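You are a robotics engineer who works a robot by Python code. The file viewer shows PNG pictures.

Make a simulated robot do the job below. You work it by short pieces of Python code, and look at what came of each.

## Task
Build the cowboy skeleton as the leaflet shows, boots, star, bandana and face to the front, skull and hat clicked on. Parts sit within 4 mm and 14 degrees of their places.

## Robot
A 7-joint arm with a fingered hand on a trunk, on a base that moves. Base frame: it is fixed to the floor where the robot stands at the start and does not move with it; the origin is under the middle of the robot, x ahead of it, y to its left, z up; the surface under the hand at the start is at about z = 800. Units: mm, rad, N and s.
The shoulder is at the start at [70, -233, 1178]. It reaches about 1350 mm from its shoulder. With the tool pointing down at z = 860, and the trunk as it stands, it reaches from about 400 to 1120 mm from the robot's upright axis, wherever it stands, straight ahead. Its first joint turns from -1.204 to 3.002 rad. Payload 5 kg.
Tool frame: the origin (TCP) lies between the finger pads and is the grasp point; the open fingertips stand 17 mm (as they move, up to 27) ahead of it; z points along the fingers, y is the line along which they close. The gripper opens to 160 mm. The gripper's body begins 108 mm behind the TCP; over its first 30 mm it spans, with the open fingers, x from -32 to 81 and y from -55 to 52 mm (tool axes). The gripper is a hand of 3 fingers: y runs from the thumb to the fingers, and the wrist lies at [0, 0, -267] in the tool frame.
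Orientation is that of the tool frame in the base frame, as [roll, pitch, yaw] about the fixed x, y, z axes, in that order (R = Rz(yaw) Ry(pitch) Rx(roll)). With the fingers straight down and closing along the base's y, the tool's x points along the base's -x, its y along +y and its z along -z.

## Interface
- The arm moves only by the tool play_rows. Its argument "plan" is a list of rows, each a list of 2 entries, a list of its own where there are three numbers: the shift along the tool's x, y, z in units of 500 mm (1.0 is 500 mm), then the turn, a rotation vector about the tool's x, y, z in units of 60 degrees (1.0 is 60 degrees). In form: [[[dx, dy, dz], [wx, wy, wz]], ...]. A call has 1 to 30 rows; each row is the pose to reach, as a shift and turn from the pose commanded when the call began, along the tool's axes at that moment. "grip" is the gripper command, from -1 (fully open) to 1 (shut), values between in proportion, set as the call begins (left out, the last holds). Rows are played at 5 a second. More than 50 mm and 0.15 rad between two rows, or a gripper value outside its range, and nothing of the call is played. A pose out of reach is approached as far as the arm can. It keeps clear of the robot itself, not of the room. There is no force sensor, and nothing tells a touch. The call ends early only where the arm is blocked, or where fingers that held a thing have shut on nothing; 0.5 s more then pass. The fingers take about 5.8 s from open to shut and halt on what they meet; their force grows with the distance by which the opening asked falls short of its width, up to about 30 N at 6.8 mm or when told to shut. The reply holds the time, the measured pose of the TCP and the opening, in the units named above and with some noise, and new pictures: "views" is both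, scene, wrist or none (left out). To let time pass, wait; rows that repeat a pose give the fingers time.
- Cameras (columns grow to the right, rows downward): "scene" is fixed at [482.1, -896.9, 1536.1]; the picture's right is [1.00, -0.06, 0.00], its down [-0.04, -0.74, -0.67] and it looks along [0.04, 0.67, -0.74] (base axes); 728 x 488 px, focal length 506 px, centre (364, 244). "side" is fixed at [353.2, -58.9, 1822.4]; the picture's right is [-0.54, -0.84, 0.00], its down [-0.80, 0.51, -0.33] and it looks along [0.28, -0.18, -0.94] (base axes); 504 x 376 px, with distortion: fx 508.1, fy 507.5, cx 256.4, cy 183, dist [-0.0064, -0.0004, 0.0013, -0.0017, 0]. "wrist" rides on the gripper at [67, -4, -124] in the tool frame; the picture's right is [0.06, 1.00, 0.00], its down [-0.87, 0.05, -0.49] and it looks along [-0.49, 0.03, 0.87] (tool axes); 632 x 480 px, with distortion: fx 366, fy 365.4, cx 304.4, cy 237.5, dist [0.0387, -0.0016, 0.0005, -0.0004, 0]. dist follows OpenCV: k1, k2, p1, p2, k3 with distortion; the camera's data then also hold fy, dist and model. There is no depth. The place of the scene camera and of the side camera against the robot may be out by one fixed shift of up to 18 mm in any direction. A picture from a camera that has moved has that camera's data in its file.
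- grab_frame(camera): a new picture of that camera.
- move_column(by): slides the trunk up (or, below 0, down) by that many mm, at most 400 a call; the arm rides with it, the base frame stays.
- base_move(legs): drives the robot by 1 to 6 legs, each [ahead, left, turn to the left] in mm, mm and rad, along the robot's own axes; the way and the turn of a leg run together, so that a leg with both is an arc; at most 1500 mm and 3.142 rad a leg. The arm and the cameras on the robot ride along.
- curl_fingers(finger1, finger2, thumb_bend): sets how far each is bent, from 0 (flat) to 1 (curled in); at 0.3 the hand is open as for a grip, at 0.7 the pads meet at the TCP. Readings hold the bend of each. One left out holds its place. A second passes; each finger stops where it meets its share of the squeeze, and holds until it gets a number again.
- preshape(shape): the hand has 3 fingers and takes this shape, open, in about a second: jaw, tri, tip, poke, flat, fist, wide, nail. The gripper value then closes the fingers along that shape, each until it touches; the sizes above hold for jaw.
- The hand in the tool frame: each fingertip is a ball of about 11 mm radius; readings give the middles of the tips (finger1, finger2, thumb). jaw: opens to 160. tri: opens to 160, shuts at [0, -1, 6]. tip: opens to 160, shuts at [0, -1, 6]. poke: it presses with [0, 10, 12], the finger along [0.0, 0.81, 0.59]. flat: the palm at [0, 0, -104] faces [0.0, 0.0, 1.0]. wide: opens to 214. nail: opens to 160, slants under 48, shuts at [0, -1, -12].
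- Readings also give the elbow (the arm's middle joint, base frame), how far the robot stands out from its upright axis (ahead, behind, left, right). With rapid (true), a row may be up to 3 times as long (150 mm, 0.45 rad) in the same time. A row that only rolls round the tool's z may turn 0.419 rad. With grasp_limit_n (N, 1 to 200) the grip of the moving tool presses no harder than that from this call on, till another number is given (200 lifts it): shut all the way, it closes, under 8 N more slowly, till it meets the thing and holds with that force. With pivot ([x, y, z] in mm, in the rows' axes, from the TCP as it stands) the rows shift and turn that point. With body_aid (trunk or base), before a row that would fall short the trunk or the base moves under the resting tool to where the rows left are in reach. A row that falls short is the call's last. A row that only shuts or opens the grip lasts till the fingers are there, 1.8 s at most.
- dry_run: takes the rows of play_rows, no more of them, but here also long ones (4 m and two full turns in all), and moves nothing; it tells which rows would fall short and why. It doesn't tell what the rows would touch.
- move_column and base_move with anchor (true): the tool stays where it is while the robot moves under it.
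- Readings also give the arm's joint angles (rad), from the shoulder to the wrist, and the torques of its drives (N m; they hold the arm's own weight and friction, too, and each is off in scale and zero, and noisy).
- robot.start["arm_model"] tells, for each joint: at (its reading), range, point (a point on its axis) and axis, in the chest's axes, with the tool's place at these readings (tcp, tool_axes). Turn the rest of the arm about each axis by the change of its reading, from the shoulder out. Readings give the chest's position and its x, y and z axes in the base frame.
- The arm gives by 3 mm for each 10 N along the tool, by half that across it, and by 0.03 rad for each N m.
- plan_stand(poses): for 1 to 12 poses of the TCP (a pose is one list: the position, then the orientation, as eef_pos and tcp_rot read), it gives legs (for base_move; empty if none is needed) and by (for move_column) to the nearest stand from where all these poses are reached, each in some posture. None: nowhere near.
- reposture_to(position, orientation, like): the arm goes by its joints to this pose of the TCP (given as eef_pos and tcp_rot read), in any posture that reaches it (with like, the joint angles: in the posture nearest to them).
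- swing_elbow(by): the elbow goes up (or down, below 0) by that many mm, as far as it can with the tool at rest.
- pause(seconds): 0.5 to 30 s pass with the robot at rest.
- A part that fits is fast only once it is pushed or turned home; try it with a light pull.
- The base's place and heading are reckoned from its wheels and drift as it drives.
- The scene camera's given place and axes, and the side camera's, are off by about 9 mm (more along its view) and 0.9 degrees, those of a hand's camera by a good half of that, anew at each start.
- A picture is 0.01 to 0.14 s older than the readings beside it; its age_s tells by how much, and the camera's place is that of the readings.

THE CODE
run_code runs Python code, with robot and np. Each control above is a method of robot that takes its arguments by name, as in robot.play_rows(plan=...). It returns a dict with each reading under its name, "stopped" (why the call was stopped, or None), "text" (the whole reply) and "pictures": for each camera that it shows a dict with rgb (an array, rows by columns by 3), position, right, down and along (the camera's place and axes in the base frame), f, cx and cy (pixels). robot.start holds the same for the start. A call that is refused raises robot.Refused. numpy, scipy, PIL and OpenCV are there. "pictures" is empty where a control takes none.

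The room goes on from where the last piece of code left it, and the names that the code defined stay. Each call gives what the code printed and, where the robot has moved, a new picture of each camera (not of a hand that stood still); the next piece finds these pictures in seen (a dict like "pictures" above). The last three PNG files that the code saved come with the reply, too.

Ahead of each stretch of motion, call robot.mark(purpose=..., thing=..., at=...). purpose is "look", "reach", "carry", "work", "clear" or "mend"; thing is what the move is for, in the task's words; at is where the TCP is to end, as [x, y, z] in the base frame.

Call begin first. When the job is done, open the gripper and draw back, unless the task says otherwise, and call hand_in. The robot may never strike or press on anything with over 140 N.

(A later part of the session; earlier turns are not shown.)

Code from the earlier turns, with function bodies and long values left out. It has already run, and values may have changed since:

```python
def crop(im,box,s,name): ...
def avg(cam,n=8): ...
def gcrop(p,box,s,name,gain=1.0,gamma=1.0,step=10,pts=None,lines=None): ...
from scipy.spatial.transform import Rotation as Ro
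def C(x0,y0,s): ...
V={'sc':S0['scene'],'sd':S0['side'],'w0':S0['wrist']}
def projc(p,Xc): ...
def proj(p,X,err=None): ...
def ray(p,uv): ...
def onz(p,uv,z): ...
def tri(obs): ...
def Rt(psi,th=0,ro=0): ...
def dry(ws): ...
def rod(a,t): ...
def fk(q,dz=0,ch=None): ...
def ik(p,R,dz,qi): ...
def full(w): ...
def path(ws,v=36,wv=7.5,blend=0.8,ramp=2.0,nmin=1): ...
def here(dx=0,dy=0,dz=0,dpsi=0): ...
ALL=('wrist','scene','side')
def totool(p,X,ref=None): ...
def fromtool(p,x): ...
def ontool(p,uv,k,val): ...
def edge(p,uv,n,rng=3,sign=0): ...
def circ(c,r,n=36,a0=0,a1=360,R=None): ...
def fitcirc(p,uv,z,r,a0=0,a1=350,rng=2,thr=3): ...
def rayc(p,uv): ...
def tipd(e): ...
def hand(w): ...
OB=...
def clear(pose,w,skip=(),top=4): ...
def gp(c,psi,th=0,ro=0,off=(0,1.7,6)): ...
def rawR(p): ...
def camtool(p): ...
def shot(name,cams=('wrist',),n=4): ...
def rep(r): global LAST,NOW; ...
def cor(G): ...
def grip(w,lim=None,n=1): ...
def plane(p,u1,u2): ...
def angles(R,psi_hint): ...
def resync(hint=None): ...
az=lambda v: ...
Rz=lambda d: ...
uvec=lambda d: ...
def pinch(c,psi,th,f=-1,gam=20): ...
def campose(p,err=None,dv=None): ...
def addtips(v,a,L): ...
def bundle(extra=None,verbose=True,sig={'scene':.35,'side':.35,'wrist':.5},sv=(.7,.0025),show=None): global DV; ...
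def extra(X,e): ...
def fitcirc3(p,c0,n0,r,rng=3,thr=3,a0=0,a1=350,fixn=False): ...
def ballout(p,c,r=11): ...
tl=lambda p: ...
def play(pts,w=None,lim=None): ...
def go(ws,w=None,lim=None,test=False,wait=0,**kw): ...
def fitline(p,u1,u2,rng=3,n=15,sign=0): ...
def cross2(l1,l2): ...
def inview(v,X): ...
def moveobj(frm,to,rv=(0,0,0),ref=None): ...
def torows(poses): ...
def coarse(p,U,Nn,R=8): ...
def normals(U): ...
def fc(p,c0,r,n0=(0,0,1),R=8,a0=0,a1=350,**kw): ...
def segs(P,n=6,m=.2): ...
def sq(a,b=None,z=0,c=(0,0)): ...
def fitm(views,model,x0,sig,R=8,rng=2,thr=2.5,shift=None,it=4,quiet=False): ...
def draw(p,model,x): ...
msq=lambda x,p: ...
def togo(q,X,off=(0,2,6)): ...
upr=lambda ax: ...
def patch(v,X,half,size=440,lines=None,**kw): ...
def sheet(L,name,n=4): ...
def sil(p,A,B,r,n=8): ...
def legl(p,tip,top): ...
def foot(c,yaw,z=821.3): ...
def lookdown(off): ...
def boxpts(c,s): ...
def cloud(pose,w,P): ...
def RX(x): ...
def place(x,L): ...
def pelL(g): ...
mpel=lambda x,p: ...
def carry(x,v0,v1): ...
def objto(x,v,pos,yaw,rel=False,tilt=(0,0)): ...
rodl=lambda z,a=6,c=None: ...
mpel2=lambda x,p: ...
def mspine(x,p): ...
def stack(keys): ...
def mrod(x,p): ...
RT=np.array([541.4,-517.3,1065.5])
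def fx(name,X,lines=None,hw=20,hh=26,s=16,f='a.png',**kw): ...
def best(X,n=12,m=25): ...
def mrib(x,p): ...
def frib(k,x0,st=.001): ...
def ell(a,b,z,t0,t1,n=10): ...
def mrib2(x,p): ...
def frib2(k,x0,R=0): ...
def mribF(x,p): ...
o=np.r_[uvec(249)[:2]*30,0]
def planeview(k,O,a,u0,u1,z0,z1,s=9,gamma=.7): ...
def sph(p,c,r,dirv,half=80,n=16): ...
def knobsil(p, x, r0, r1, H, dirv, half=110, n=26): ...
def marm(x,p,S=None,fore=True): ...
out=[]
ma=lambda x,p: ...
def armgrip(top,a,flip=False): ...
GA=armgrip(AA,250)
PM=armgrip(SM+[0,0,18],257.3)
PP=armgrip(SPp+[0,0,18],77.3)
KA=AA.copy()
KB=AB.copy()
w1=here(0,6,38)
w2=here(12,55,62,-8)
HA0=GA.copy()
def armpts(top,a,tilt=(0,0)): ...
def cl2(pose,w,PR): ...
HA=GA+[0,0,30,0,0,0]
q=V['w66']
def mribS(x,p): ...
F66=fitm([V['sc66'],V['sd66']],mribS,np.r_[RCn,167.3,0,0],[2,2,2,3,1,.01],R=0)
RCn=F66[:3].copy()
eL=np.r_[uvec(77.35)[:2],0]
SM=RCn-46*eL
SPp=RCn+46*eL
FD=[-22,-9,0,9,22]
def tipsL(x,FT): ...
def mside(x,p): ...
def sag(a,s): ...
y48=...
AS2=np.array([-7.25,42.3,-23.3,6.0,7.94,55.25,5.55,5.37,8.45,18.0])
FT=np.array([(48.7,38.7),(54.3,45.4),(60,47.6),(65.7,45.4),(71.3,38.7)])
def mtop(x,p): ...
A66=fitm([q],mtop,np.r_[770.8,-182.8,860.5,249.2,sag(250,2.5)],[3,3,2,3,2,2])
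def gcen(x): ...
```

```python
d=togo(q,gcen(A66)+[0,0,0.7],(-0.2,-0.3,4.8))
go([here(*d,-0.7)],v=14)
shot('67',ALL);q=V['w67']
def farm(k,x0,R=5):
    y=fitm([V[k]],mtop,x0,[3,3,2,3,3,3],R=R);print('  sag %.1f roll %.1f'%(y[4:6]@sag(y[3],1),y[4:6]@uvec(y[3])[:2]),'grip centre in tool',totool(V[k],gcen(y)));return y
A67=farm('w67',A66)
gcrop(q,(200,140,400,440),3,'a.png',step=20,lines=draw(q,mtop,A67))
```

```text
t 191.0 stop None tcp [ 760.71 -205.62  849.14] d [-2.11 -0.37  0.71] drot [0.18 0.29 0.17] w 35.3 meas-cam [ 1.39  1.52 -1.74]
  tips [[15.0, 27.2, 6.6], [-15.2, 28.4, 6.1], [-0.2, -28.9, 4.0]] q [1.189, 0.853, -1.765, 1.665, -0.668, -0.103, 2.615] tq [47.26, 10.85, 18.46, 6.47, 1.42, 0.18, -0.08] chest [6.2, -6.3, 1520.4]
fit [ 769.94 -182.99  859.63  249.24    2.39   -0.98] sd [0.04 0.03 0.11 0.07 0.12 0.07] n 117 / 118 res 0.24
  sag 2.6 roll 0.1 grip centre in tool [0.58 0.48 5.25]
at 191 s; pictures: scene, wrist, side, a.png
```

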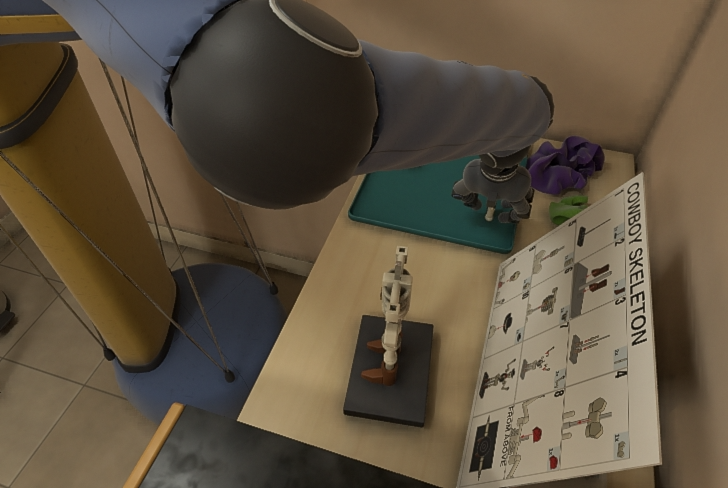

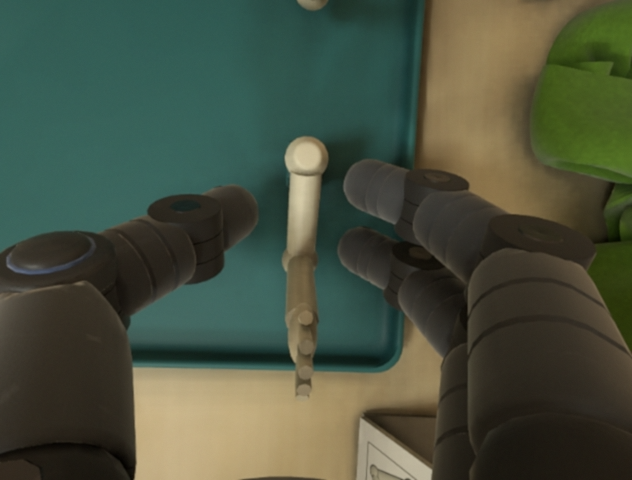

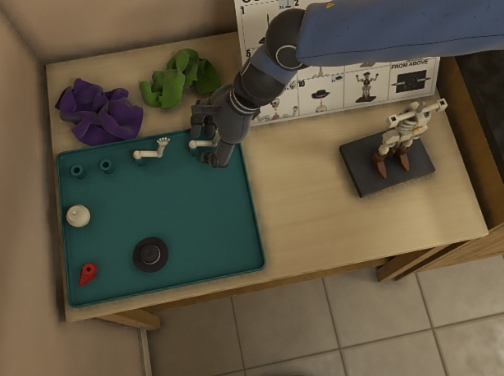

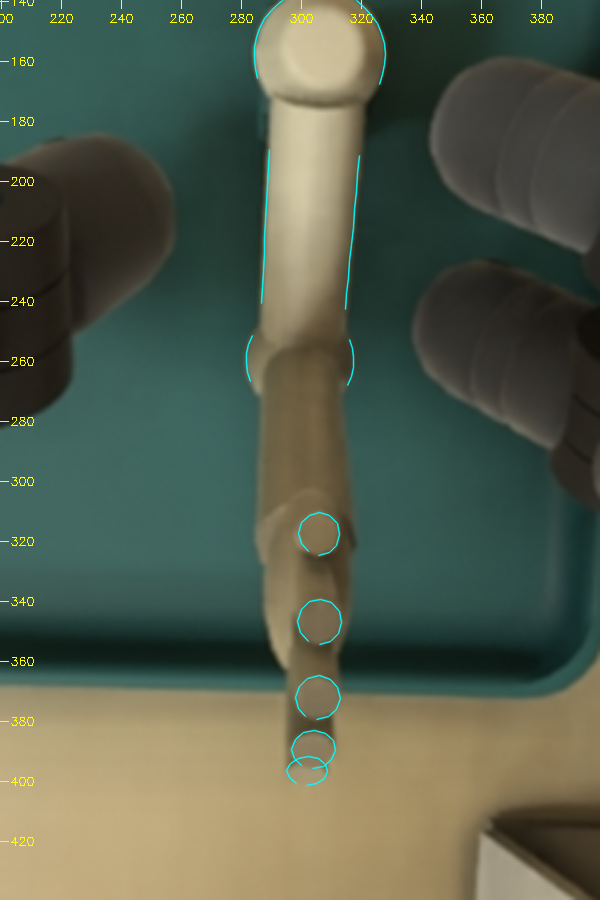

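```python
grip(7.5,4)
shot('68');q=V['w68'];A68=farm('w68',A67)
robot.mark(purpose='carry',thing='arm',at=[float(a) for a in PM[:3]])
go([here(*(RX(A68)[:,2]*[.5,.5,1]*32))],v=9)
shot('69',ALL);q=V['w69'];A69=farm('w69',carry(A68,V['w68'],q))
sheet([gcrop(V[k],(200,120,400,420),3,None,step=20,lines=draw(V[k],mtop,y)) for k,y in(('w68',A68),('w69',A69))],'a.png')
sheet([patch(k,A69[:3]+[-5,-15,-15],45,500,gamma=.7) for k in('sc69','sd69')],'b.png')
```

```text
t 192.2 stop None tcp [ 761.23 -205.64  849.45] d [-1.59 -0.38  1.02] drot [0.18 0.24 0.14] w 14.7 meas-cam [ 1.37  1.54 -1.65]
  tips [[14.4, 15.5, 5.3], [-15.1, 16.2, 4.8], [0.1, -17.2, 4.2]] q [1.189, 0.853, -1.765, 1.665, -0.668, -0.103, 2.615] tq [45.98, 10.42, 17.69, 7.1, 1.18, 0.58, -0.03] chest [6.3, -6.4, 1520.4]
fit [ 769.98 -182.95  859.64  249.21    2.44   -0.62] sd [0.04 0.04 0.11 0.08 0.13 0.08] n 117 / 118 res 0.27
  sag 2.5 roll -0.3 grip centre in tool [ 0.34 -0.09  5.4 ]
t 193.9 stop None tcp [ 761.72 -205.9   881.66] d [-0.93  0.03  1.26] drot [0.15 0.16 0.2 ] w 11.9 meas-cam [ 0.78 -1.   -0.66]
  tips [[14.4, 15.5, 5.3], [-14.5, 15.8, 6.5], [0.4, -15.8, 3.5]] q [1.23, 0.874, -1.761, 1.712, -0.705, -0.103, 2.649] tq [47.3, 9.1, 18.8, 5.73, 1.3, 0.33, -0.09] chest [5.5, -6.4, 1519.8]
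fit [ 769.64 -182.74  891.47 -110.61    2.25   -2.49] sd [0.04 0.04 0.11 0.08 0.12 0.09] n 113 / 118 res 0.25
  sag 3.0 roll 1.5 grip centre in tool [ 0.33 -0.53  6.01]
at 194 s; pictures: scene, wrist, side, a.png, b.png
```

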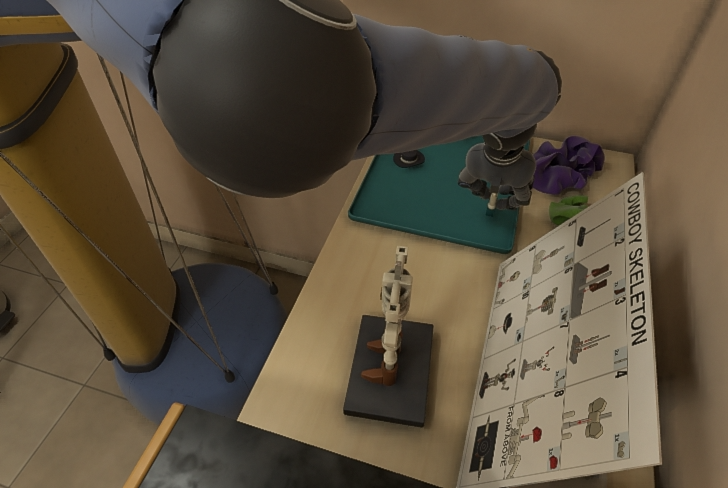

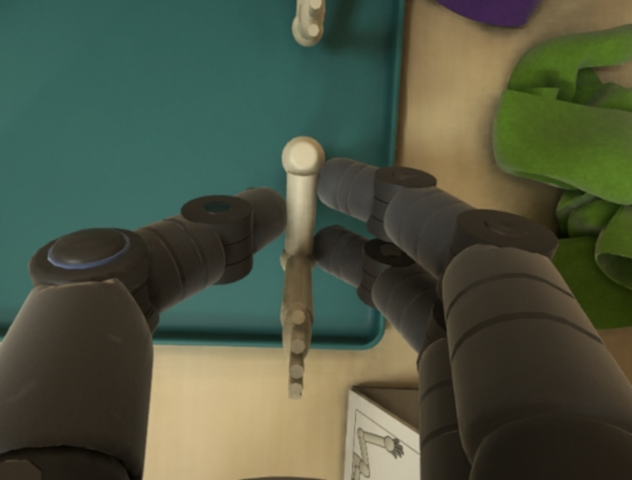

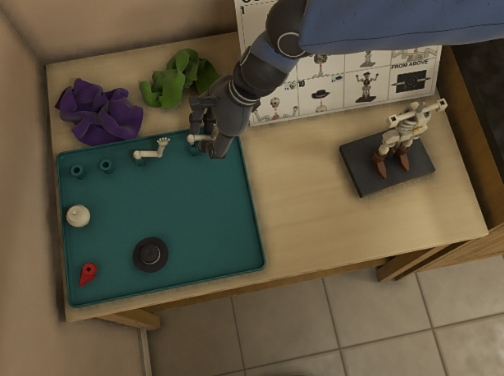

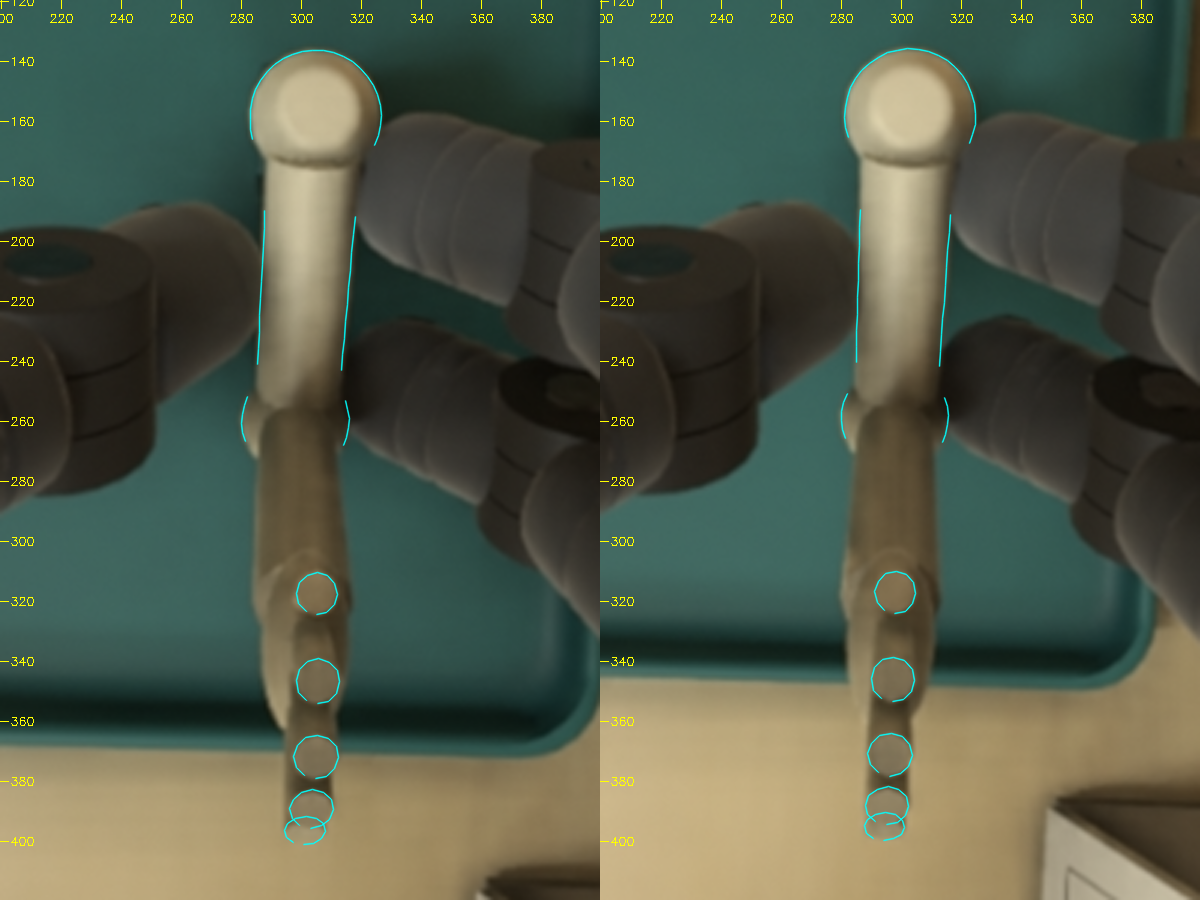

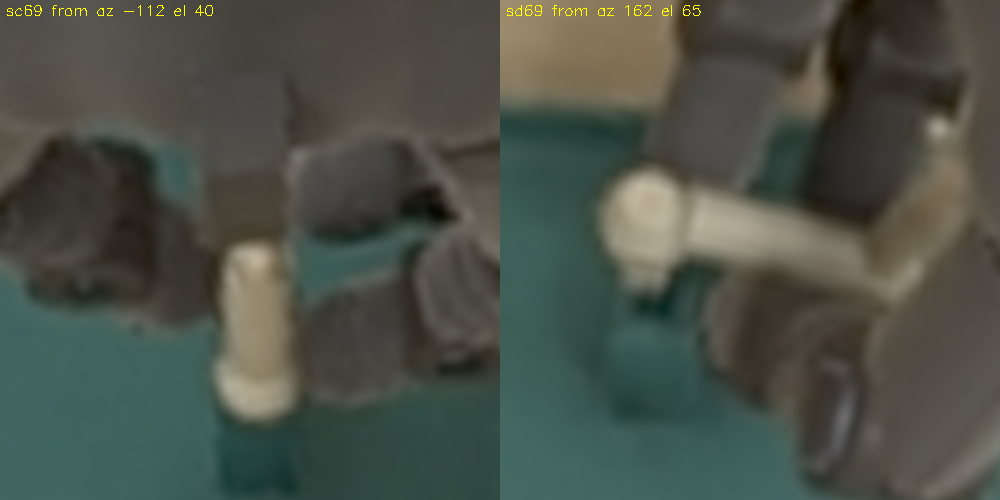

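```python
A69[3]%=360
H=objto(A69,q,SM+[-1,-1,18+14+14],257.35,tilt=sag(257.35,0.7));print(H)
ws=[np.r_[745,-240,945,71,-26.5,-2],np.r_[590,-535,1100,H[3:]],H]
pts=go(ws,test=True,v=[30,36,25])
for p in pts[-8:]:print(p.round(),clear(p,12,top=1))
go(ws,v=[30,36,25])
shot('70',ALL);q=V['w70'];x0=carry(A69,V['w69'],q);x0[3]%=360;print(x0);A70=farm('w70',x0)
gcrop(q,(200,0,400,260),4,'a.png',step=20,lines=draw(q,mtop,A70)+draw(q,msq,np.r_[RT,77.2,4])+draw(q,msq,np.r_[SM,77.3,15])+draw(q,msq,np.r_[RCn,77.3,7.4]))
sheet([patch(k,SM+[0,0,20],45,600,gamma=.7,lines=mtop(A70,V[k])+msq(np.r_[SM,77.3,7.4],0)+place(A70,sq(6.8,z=-32))) for k in('sc70','sd70')],'b.png')
```

```text
[ 525.76 -586.98 1073.04   76.63  -24.59   -0.08]
19 rows: every row is in reach
[ 624. -470. 1066.   75.  -25.   -1.] [(42.9, 'rib', 'td')]
[ 610. -498. 1080.   76.  -25.   -0.] [(35.1, 'rod', 'tm')]
[ 595. -524. 1093.   76.  -25.   -0.] [(29.1, 'rod', 'td')]
[ 578. -544. 1095.   77.  -25.   -0.] [(23.4, 'rod', 'td')]
[ 561. -559. 1088.   77.  -25.   -0.] [(24.0, 'rod', 'td')]
[ 543. -573. 1080.   77.  -25.   -0.] [(26.3, 'rib', 'td')]
[ 530. -583. 1075.   77.  -25.   -0.] [(26.0, 'rib', 'td')]
[ 526. -587. 1073.   77.  -25.   -0.] [(27.4, 'rib', 'td')]
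t 198.0 stop None tcp [ 524.32 -586.69 1073.52] d [-1.44  0.29  0.49] drot [0.18 0.17 0.11] w 11.0 meas-cam [1.18 1.89 1.08]
  tips [[14.4, 15.5, 5.3], [-15.3, 14.8, 5.7], [0.4, -15.8, 3.5]] q [1.407, 1.623, -1.655, 1.939, -1.11, 0.283, 2.129] tq [18.71, 9.04, 19.45, 3.16, 0.65, 0.54, 0.03] chest [1.9, -10.4, 1520.0]
[ 529.26 -562.37 1082.43  257.46    0.86    0.02]
fit [ 529.62 -562.36 1082.52  257.63    0.98    1.49] sd [0.05 0.04 0.12 0.08 0.14 0.08] n 117 / 118 res 0.29
  sag 0.6 roll -1.7 grip centre in tool [ 0.44 -0.48  5.86]
at 198 s; pictures: scene, wrist, side, a.png, b.png
```

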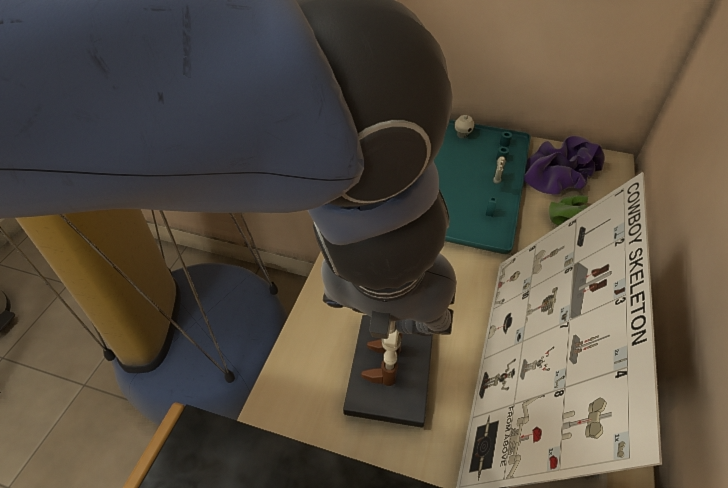

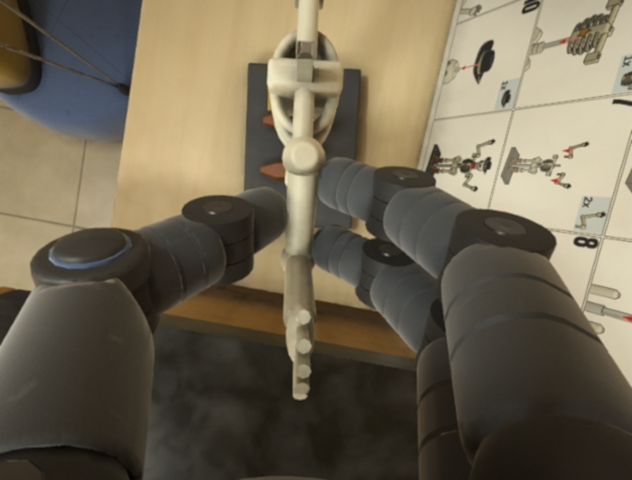

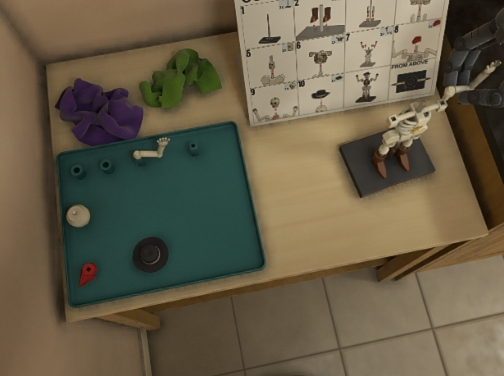

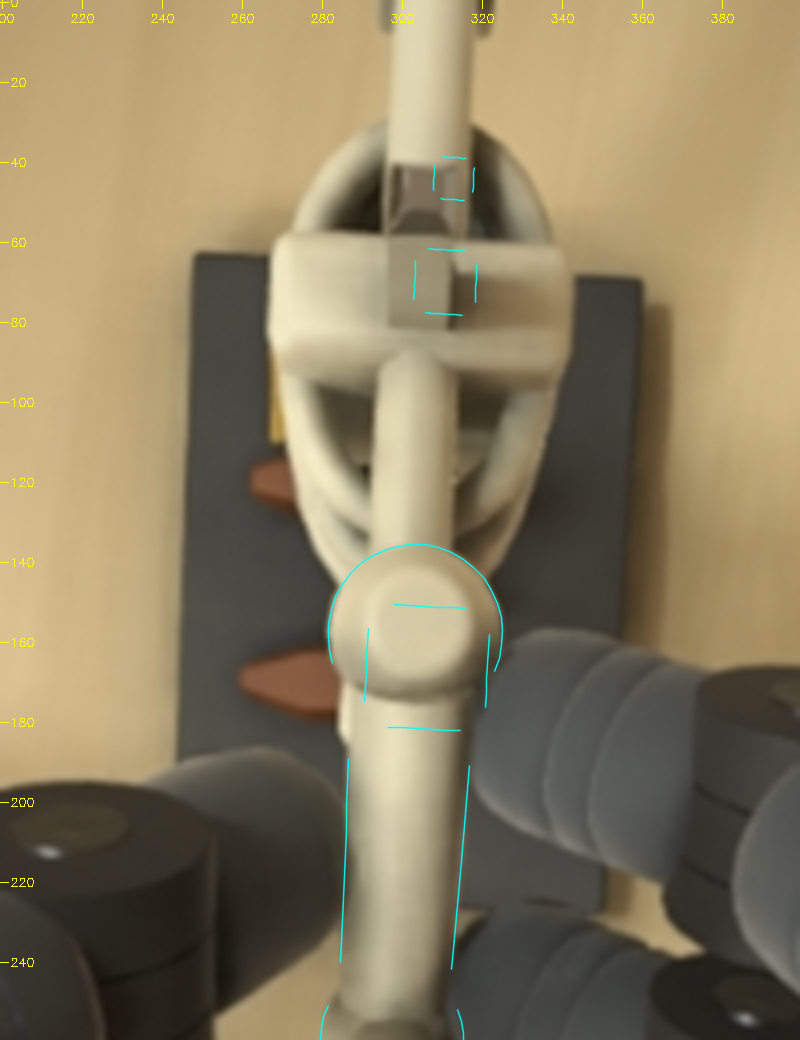

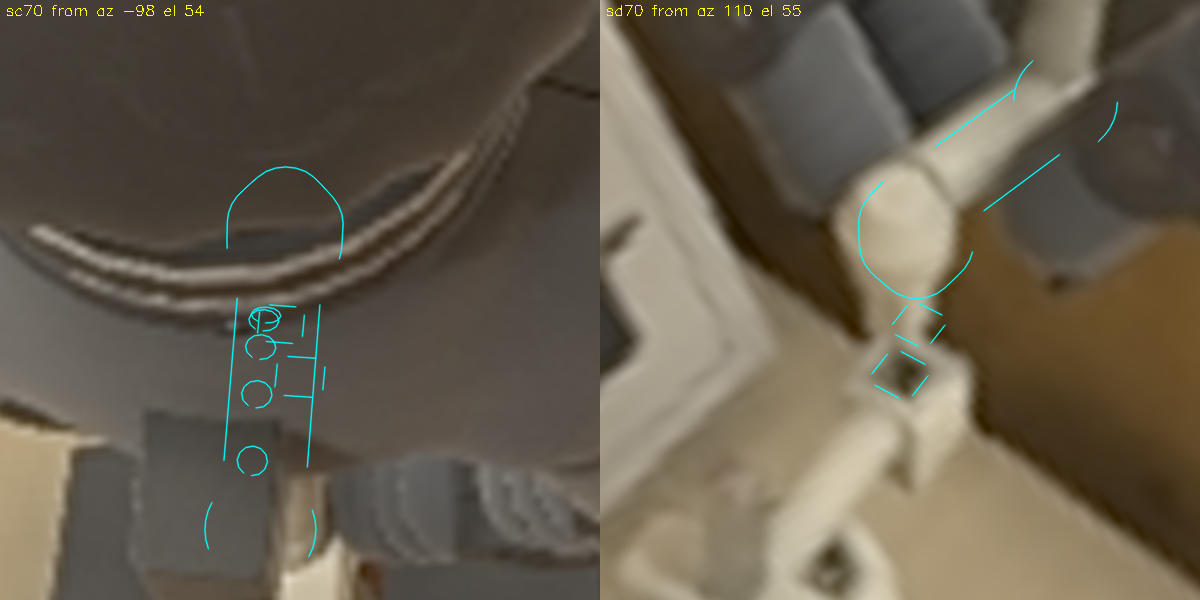

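```python
def mribW(c,p,side=-1,yaw=77.35):
    e=np.r_[uvec(yaw)[:2],0]*side;f=np.cross([0,0,1],e)
    L=sil(p,c+e*12-[0,0,5],c+e*29-[0,0,5],5,10)+[c+e*3.7+f*np.linspace(-2.3,2.3,6)[:,None]]
    for s in(1,-1):L+=[c+f*s*18+e*np.linspace(-4,4,8)[:,None]-[0,0,3]]
    return L
def marmS(x,p):
    z0,ue,ze,ru,re,uw,rf,r0,r1,Hk=AS2;R=RX(x);W=lambda u,z:x[:3]+R@np.array([u,0,z]);A=W(8,z0);E=W(ue,ze);Wr=W(uw,16)
    k=knobsil(p,x,r0,r1,Hk,-R[:,2],170,52)
    return sil(p,A+(E-A)*.15,A+(E-A)*.6,ru,8)+[k[5:20],k[32:47]]+sil(p,E+(Wr-E)*.35,E+(Wr-E)*.85,rf,8)
def joint(name,A,cam='sd',side=-1,t0=(2.8,0,0)):
    m=lambda t,p:mribW(RCn-t,p,side) if p['cam']=='wrist' else marmS(A+np.r_[t,0,0,0],p)
    t=fitm([V['w'+name],V[cam+name]],m,t0,[3,3,3],R=0,rng=3)
    S=RCn+side*46*eL;tip=place(A,[np.array([0,0,-32.])])[0]+t;print('top-socket',A[:3]+t-S,'tip-socket',tip-S)
    sheet([patch('w'+name,RCn+side*20*eL-t,40,600,lines=m(t,V['w'+name])+msq(np.r_[RT-t,77.2,4],0)),patch(cam+name,S+[0,0,30],45,600,gamma=.7,lines=m(t,V[cam+name])+msq(np.r_[S,77.3,7.4],0))],'a.png')
    return t
t70=joint('70',A70)
print(onz(q,(305.5,46),1065.5-t70[2])+t70-RT)
```

```text
fit [ 2.93  1.36 -0.  ] sd [0.06 0.1  0.28] n 104 / 104 res 0.24
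top-socket [ 0.83  0.64 46.64] tip-socket [ 0.    1.19 14.66]
[-0.14  1.17  0.  ]
at 198 s; pictures: a.png
```

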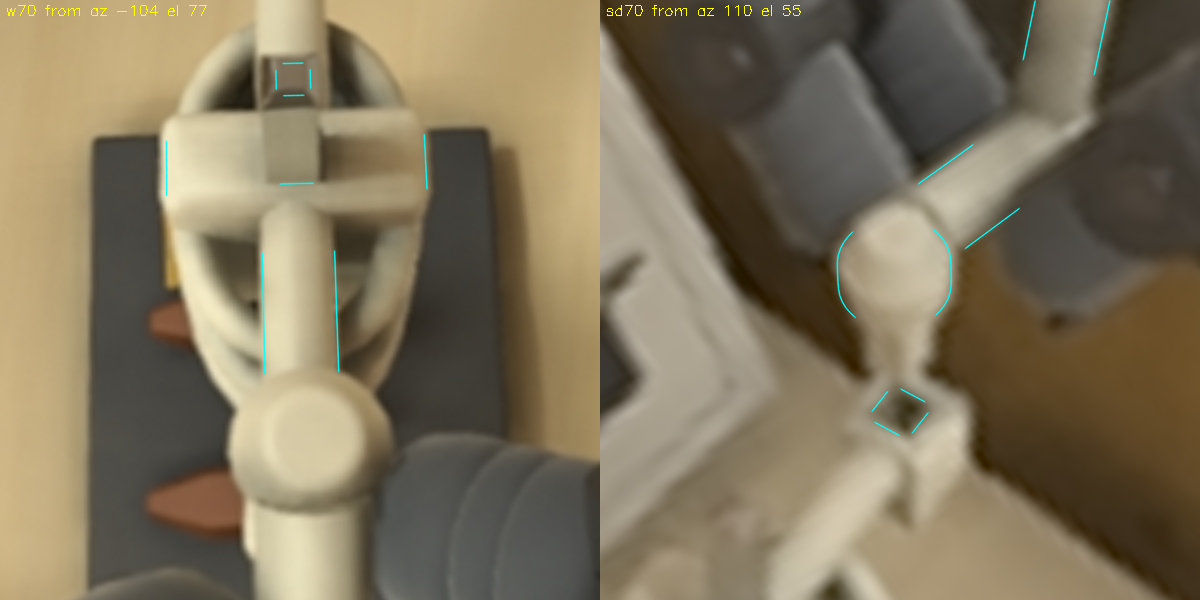

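```python
tip=place(A70,[np.array([0,0,-32.])])[0]
go([moveobj(tip,tip+[0,-0.9,-11.5],(-0.4,-1.6,-0.25))],v=8)
shot('71',ALL);q=V['w71'];x0=carry(A70,V['w70'],q);x0[3]%=360;A71=farm('w71',x0)
t71=joint('71',A71,t0=t70)
```

```text
t 199.0 stop None tcp [ 525.72 -589.38 1062.6 ] d [ 0.71 -1.69  1.03] drot [0.06 0.28 0.08] w 11.0 meas-cam [ 0.88  1.28 -0.9 ]
  tips [[14.4, 15.5, 5.3], [-15.3, 14.8, 5.7], [0.4, -15.8, 3.5]] q [1.389, 1.63, -1.669, 1.944, -1.061, 0.258, 2.122] tq [17.46, 10.16, 18.32, 3.32, 0.9, 0.63, -0.05] chest [1.9, -10.4, 1520.0]
fit [ 530.89 -565.   1071.43  257.35    0.51    0.08] sd [0.06 0.04 0.11 0.1  0.13 0.08] n 117 / 118 res 0.34
  sag 0.5 roll -0.2 grip centre in tool [ 0.4  -0.52  5.95]
fit [ 2.11  2.52 -0.71] sd [0.06 0.12 0.32] n 104 / 104 res 0.23
top-socket [ 1.29 -0.84 34.84] tip-socket [ 1.24 -0.56  2.85]
at 199 s; pictures: scene, wrist, side, a.png
```

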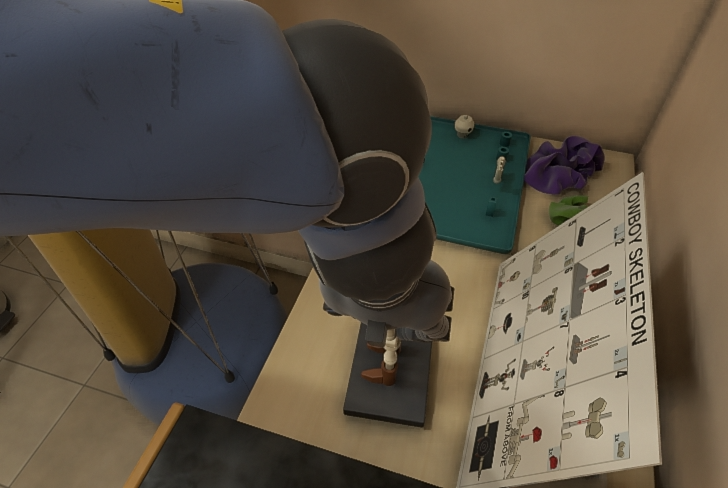

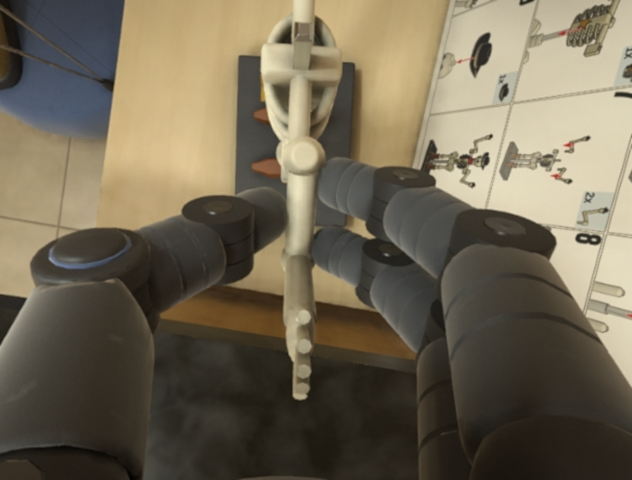

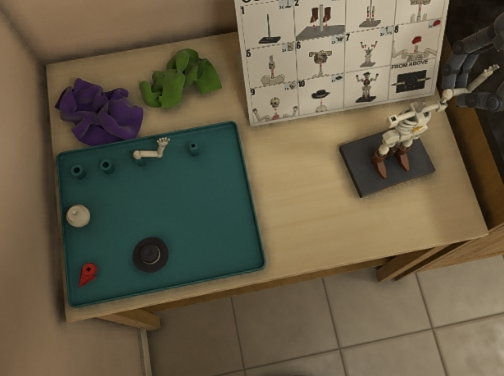

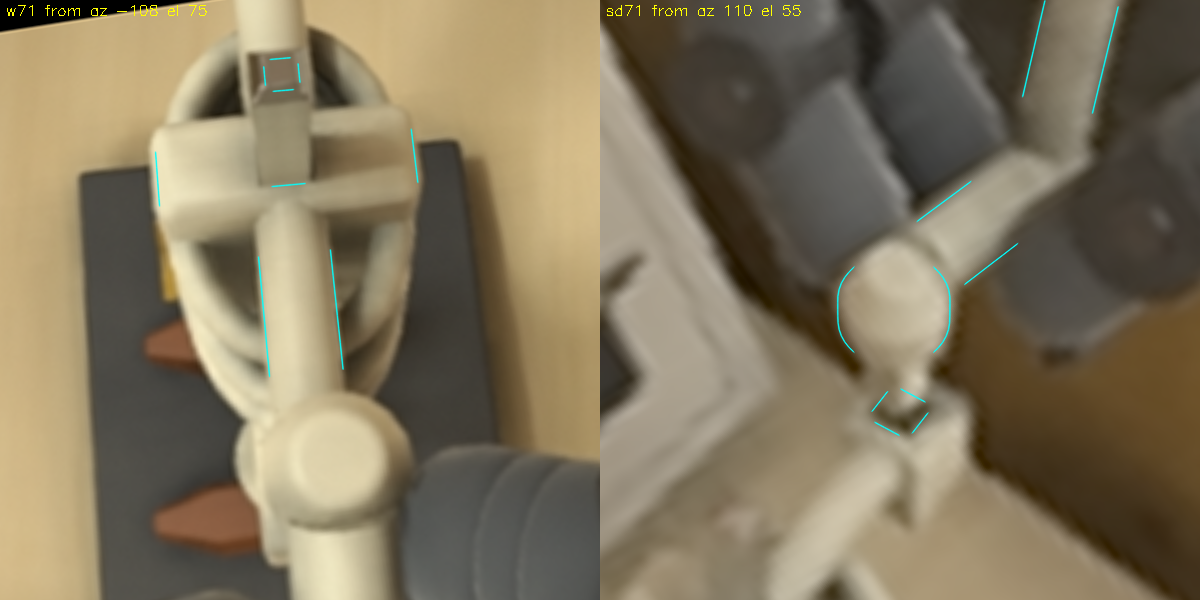

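```python
go([here(-1.2,0.9,-1.5),here(-1.2,0.9,-15.5)],v=[2.5,4],blend=.4)
shot('72',ALL);q=V['w72'];x0=carry(A71,V['w71'],q);x0[3]%=360;A72=farm('w72',x0)
t72=joint('72',A72,t0=t71)
```

```text
t 200.8 stop None tcp [ 522.72 -587.35 1047.01] d [-1.09 -0.55  0.93] drot [0.03 0.29 0.14] w 11.0 meas-cam [ 1.98 -0.35  0.59]
  tips [[14.4, 15.5, 5.3], [-15.3, 14.8, 5.7], [0.4, -15.8, 3.5]] q [1.367, 1.625, -1.682, 1.939, -1.028, 0.248, 2.117] tq [17.94, 11.0, 18.38, 2.94, 0.86, 0.49, -0.06] chest [1.9, -10.3, 1520.0]
fit [ 527.87 -562.95 1055.79  257.47    0.4    -0.08] sd [0.05 0.04 0.12 0.09 0.13 0.08] n 115 / 118 res 0.35
  sag 0.4 roll -0.0 grip centre in tool [ 0.38 -0.44  5.96]
fit [ 3.66  1.98 -1.6 ] sd [0.07 0.12 0.32] n 104 / 104 res 0.34
top-socket [-0.18  0.65 18.31] tip-socket [ -0.14   0.88 -13.69]
at 201 s; pictures: scene, wrist, side, a.png
```

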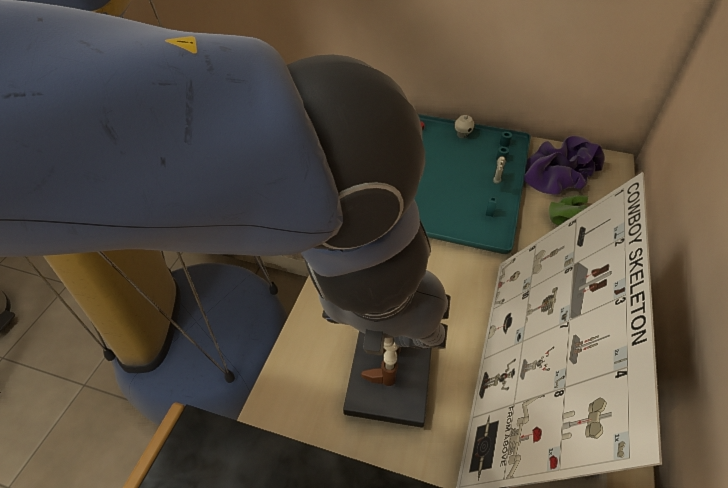

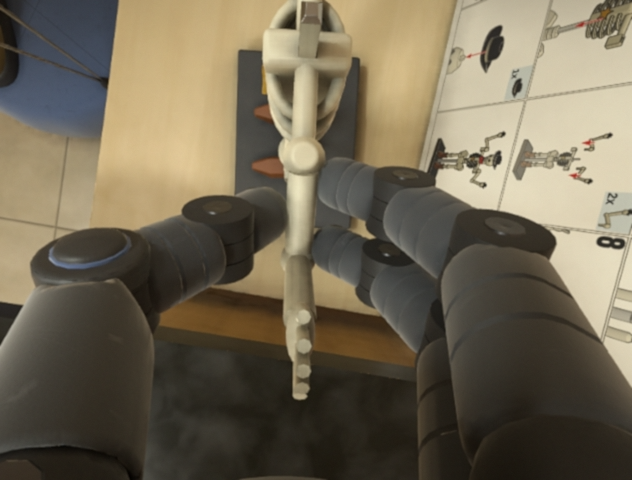

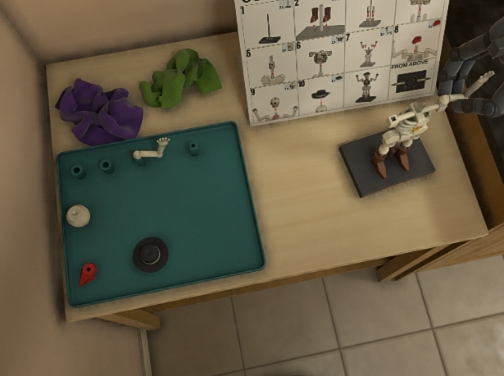

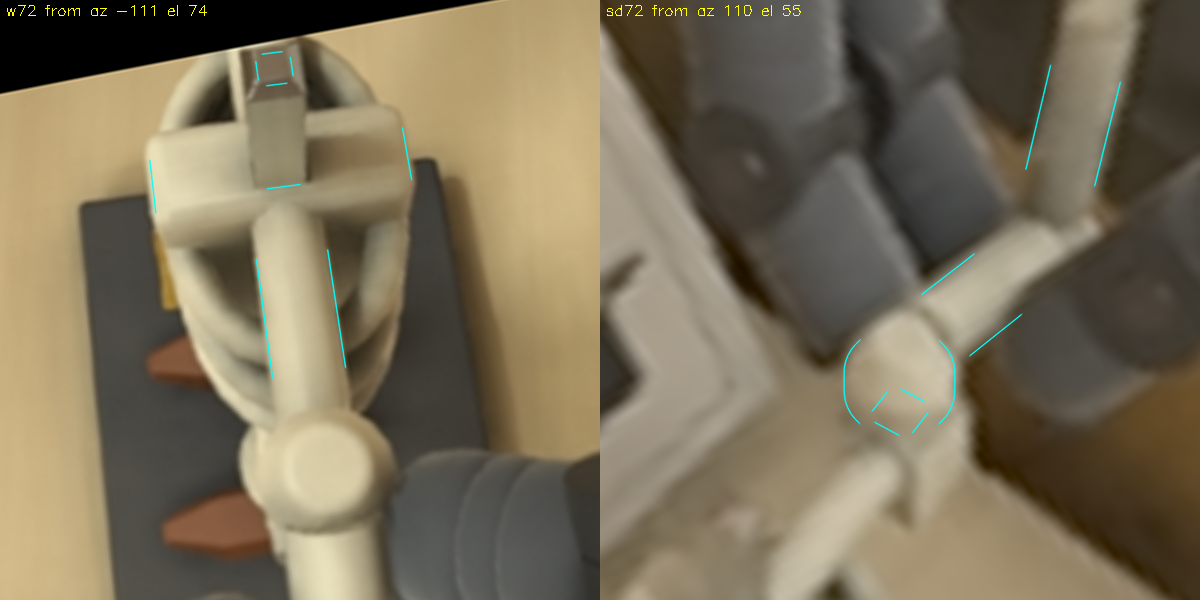

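```python
w1=here(*(eL*10+[0,0,45]));w2=here(*(eL*50+[10,0,72]))
GB=armgrip(KB+[-2.0,-0.8,-1.3],249.5);HB=GB+[0,0,30,0,0,0];HB0=GB+[-8,-22,105,0,0,0]
armM=armpts(SM+[0,0,18],257.35)
for k in('handB','armB','armB2'):OB.pop(k,None)
pts=path([w1,w2,HB0,HB],v=[18,28,36,25])
print([cl2(p,30,armM)[0] for p in pts[:10]],[clear(p,30,top=1)[0][0] for p in pts[:12]],[cl2(p,34,armpts(KB,250))[0] for p in pts[-8:]])
assert min(cl2(p,30,armM)[0] for p in pts)>5 and min(cl2(p,34,armpts(KB,250))[0] for p in pts)>7
robot.mark(purpose='clear',thing='arm',at=[float(a) for a in w2[:3]])
play([here(0,0,-0.8)]*3+list(path([w1,w2],v=[18,28])),w=34)
robot.mark(purpose='reach',thing='second arm',at=[float(a) for a in GB[:3]])
go([HB0,HB],v=[38,25])
shot('73',ALL);q=V['w73'];B73=farm('w73',np.r_[KB+[-2,-1,-1.5],249.5,sag(250,2.5)],R=8)
AM73=fitm([V['sd73']],marmS,np.r_[SM+[0,0,18],257.35,sag(257.35,2.5)],[.5,.5,3,2,2,2],R=0)
sheet([patch(k,SM+[0,-20,30],55,600,gamma=.7,lines=marmS(AM73,V[k])) for k in('sc73','sd73')],'b.png')
gcrop(q,(200,120,400,420),3,'a.png',step=20,lines=draw(q,mtop,B73))
```

```text
[6.2, 11.1, 17.7, 29.3, 42.6, 54.8, 72.6, 95.4, 118.6, 128.0] [13.5, 23.1, 34.9, 40.7, 36.9, 27.8, 31.3, 38.1, 50.2, 70.2, 91.9, 115.0] [88.7, 64.1, 41.7, 25.7, 14.5, 13.8, 13.9, 13.7]
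t 204.1 stop None tcp [ 543.55 -537.9  1118.92] d [-1.21  0.11  0.85] drot [-0.03  0.27  0.01] w 33.9 meas-cam [0.45 0.2  0.78]
  tips [[14.8, 27.2, 7.3], [-15.1, 27.2, 6.1], [-0.1, -28.9, 4.8]] q [1.415, 1.6, -1.566, 2.032, -1.147, 0.251, 2.257] tq [18.46, 7.13, 18.39, 2.14, 1.04, 0.54, -0.08] chest [1.9, -10.1, 1520.0]
t 208.3 stop None tcp [806.68 -99.34 878.68] d [ 2.86 -0.95 -0.49] drot [-0.11  0.22 -0.1 ] w 33.9 meas-cam [-0.38  0.34  0.62]
  tips [[14.8, 27.2, 7.3], [-15.1, 27.2, 6.1], [-0.1, -28.9, 4.8]] q [1.183, 0.695, -1.658, 1.609, -0.784, -0.166, 2.704] tq [51.99, 7.47, 19.37, 6.85, 1.45, 0.15, -0.12] chest [8.1, -6.6, 1519.1]
fit [812.58 -75.48 859.42 249.21   2.06  -1.  ] sd [0.05 0.04 0.19 0.08 0.15 0.09] n 118 / 118 res 0.17
  sag 2.3 roll 0.2 grip centre in tool [-12.77  -3.9   31.57]
fit [ 529.93 -562.27 1053.41  256.41    2.33    1.55] sd [0.29 0.47 1.03 0.46 1.35 1.24] n 62 / 62 res 0.12
at 208 s; pictures: scene, wrist, side, b.png, a.png
```

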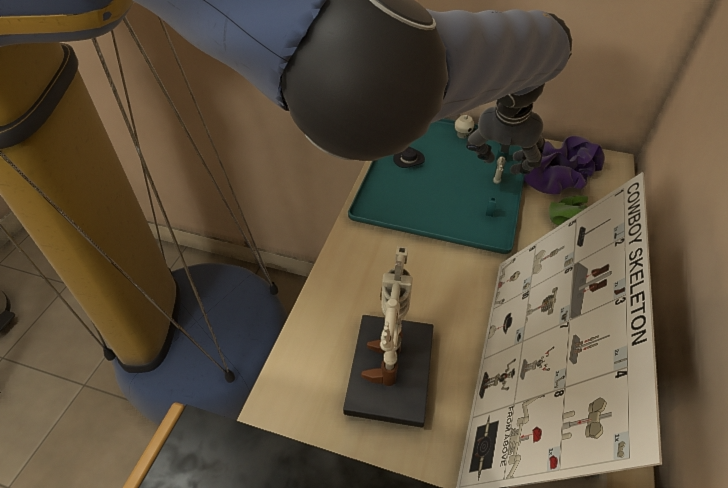

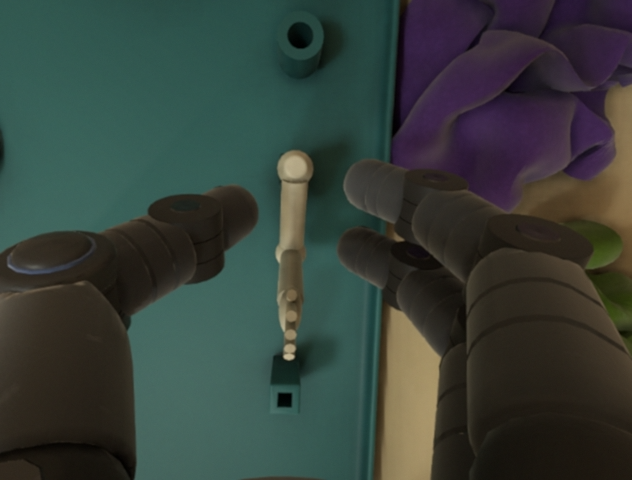

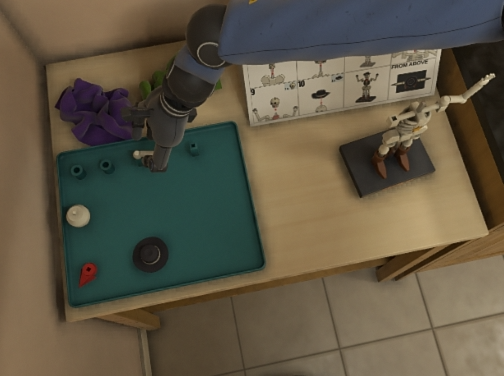

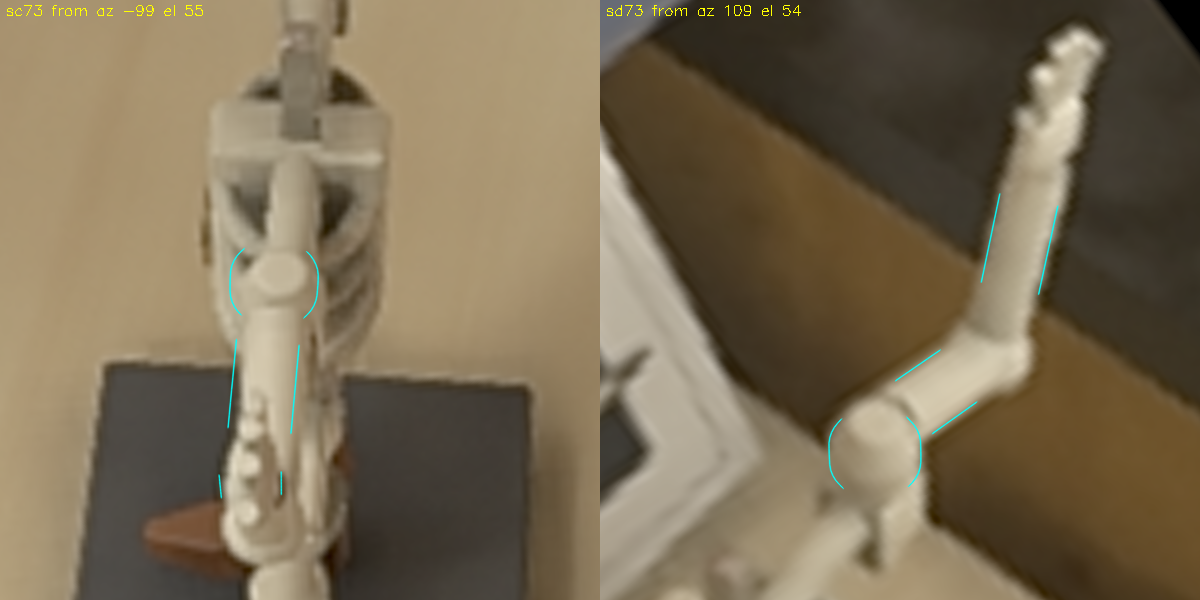

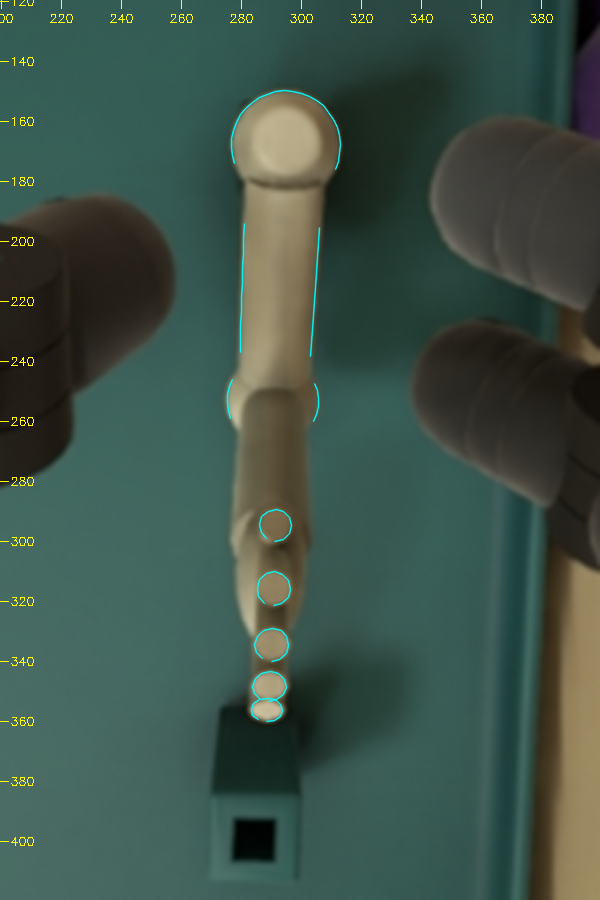

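```python
d=togo(q,gcen(B73)+[0,0,0.3],(0.2,-0.3,4.8));print(d)
go([here(*(d+[1.2,0,0]),-0.2)],v=14)
shot('74');q=V['w74'];B74=farm('w74',B73)
e=totool(q,gcen(B74))-[0.3,-0.3,4.9];print(e)
```

```text
[ -2.42   1.39 -29.53]
t 209.5 stop None tcp [803.01 -96.2  849.68] d [0.41 0.8  0.04] drot [-0.01  0.12  0.15] w 33.9 meas-cam [-0.61 -0.8   0.42]
  tips [[14.8, 27.2, 7.3], [-15.1, 27.2, 6.1], [-0.1, -28.9, 4.8]] q [1.147, 0.679, -1.66, 1.574, -0.754, -0.173, 2.672] tq [52.05, 8.12, 18.61, 7.11, 1.43, 0.17, -0.03] chest [8.0, -6.6, 1519.1]
fit [811.75 -74.26 859.31 249.3    2.26  -1.  ] sd [0.04 0.04 0.11 0.07 0.13 0.07] n 117 / 118 res 0.23
  sag 2.5 roll 0.1 grip centre in tool [-0.54  0.27  5.59]
[-0.84  0.57  0.69]
at 210 s; pictures: scene, wrist, side
```

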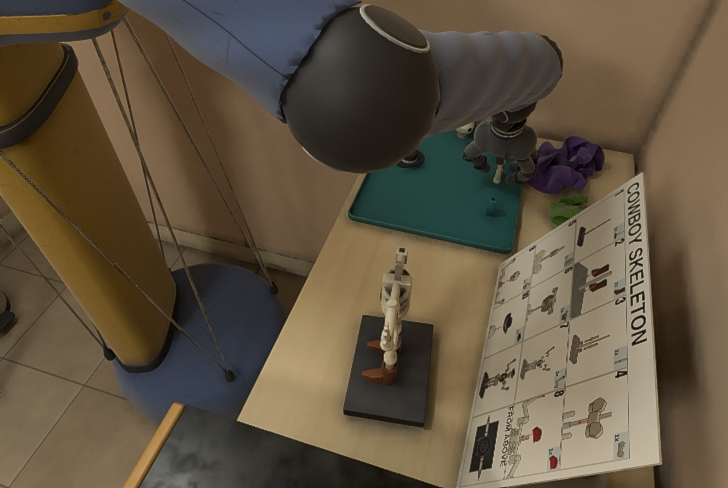

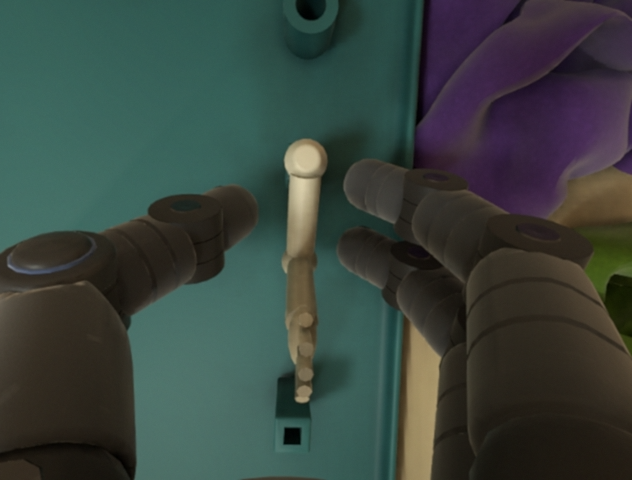

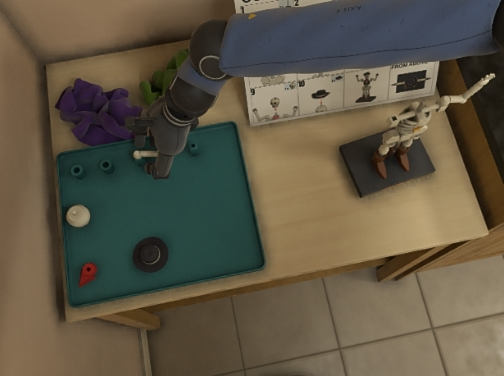

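```python
play([here(0,-0.2,-0.9)]*5,w=7.5,lim=4)
shot('75');q=V['w75'];B75=farm('w75',B74)
robot.mark(purpose='carry',thing='second arm',at=[float(a) for a in PP[:3]])
go([here(-0.2,-0.6,32)],v=9)
shot('76',ALL);q=V['w76'];x0=carry(B75,V['w75'],q);x0[3]%=360;B76=farm('w76',x0)
H=objto(B76,q,SPp+[-1,-1,18+14+14],437.35,tilt=sag(77.35,0.7));print(H)
for th in(-22,-12):
    ws=[np.r_[790,-125,935,78,-26,-2],np.r_[680,-270,1015,165,th,-1],np.r_[H[:3]+[12,28,16],H[3]-8,H[4:]],H]
    pts=go(ws,test=True,v=[30,36,36,20],wv=8.2)
for p in pts[-8:]:print(p.round(),clear(p,12,top=1))
```

```text
t 211.6 stop None tcp [800.93 -96.94 848.29] d [-1.67  0.26 -0.45] drot [-0.1   0.19  0.03] w 11.8 meas-cam [2.27 0.54 1.01]
  tips [[14.5, 15.0, 6.1], [-14.9, 14.3, 6.1], [0.0, -15.9, 3.9]] q [1.145, 0.681, -1.658, 1.576, -0.752, -0.175, 2.672] tq [49.18, 7.16, 17.75, 7.8, 0.87, 0.65, -0.05] chest [8.1, -6.6, 1519.1]
fit [810.02 -74.62 858.18 247.85   1.49  -0.33] sd [0.05 0.04 0.11 0.08 0.12 0.07] n 118 / 118 res 0.24
  sag 1.5 roll -0.3 grip centre in tool [-0.02 -0.17  5.11]
t 213.4 stop None tcp [800.58 -97.55 879.89] d [-1.82  0.25 -0.85] drot [-0.15  0.17  0.07] w 10.8 meas-cam [0.82 0.65 1.21]
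  tips [[15.5, 14.7, 5.5], [-15.0, 15.6, 5.8], [0.0, -16.4, 4.1]] q [1.182, 0.698, -1.651, 1.621, -0.787, -0.175, 2.709] tq [52.63, 7.77, 19.63, 6.91, 1.4, 0.19, -0.02] chest [8.1, -6.5, 1518.6]
fit [807.86 -74.28 889.85 250.27   1.55  -1.82] sd [0.05 0.04 0.15 0.09 0.19 0.11] n 100 / 118 res 0.35
  sag 2.1 roll 1.2 grip centre in tool [ 0.27 -0.93  5.4 ]
[ 555.46 -448.69 1072.49  255.85  -25.21   -0.59]
27 rows: every row is in reach
27 rows: every row is in reach
[ 614. -358. 1058.  214.  -20.   -1.] [(101.7, 'rib', 'td')]
[ 603. -373. 1065.  222.  -21.   -1.] [(88.0, 'rib', 'td')]
[ 592. -388. 1072.  230.  -22.   -1.] [(74.5, 'rib', 'f15d')]
[ 581. -402. 1079.  238.  -24.   -1.] [(62.5, 'rib', 'f15d')]
[ 571. -417. 1085.  245.  -25.   -1.] [(53.9, 'rib', 'f15d')]
[ 562. -433. 1081.  251.  -25.   -1.] [(41.8, 'rib', 'f15d')]
[ 557. -445. 1075.  255.  -25.   -1.] [(30.0, 'rib', 'td')]
[ 555. -449. 1072.  256.  -25.   -1.] [(26.0, 'rib', 'td')]
at 213 s; pictures: scene, wrist, side
```

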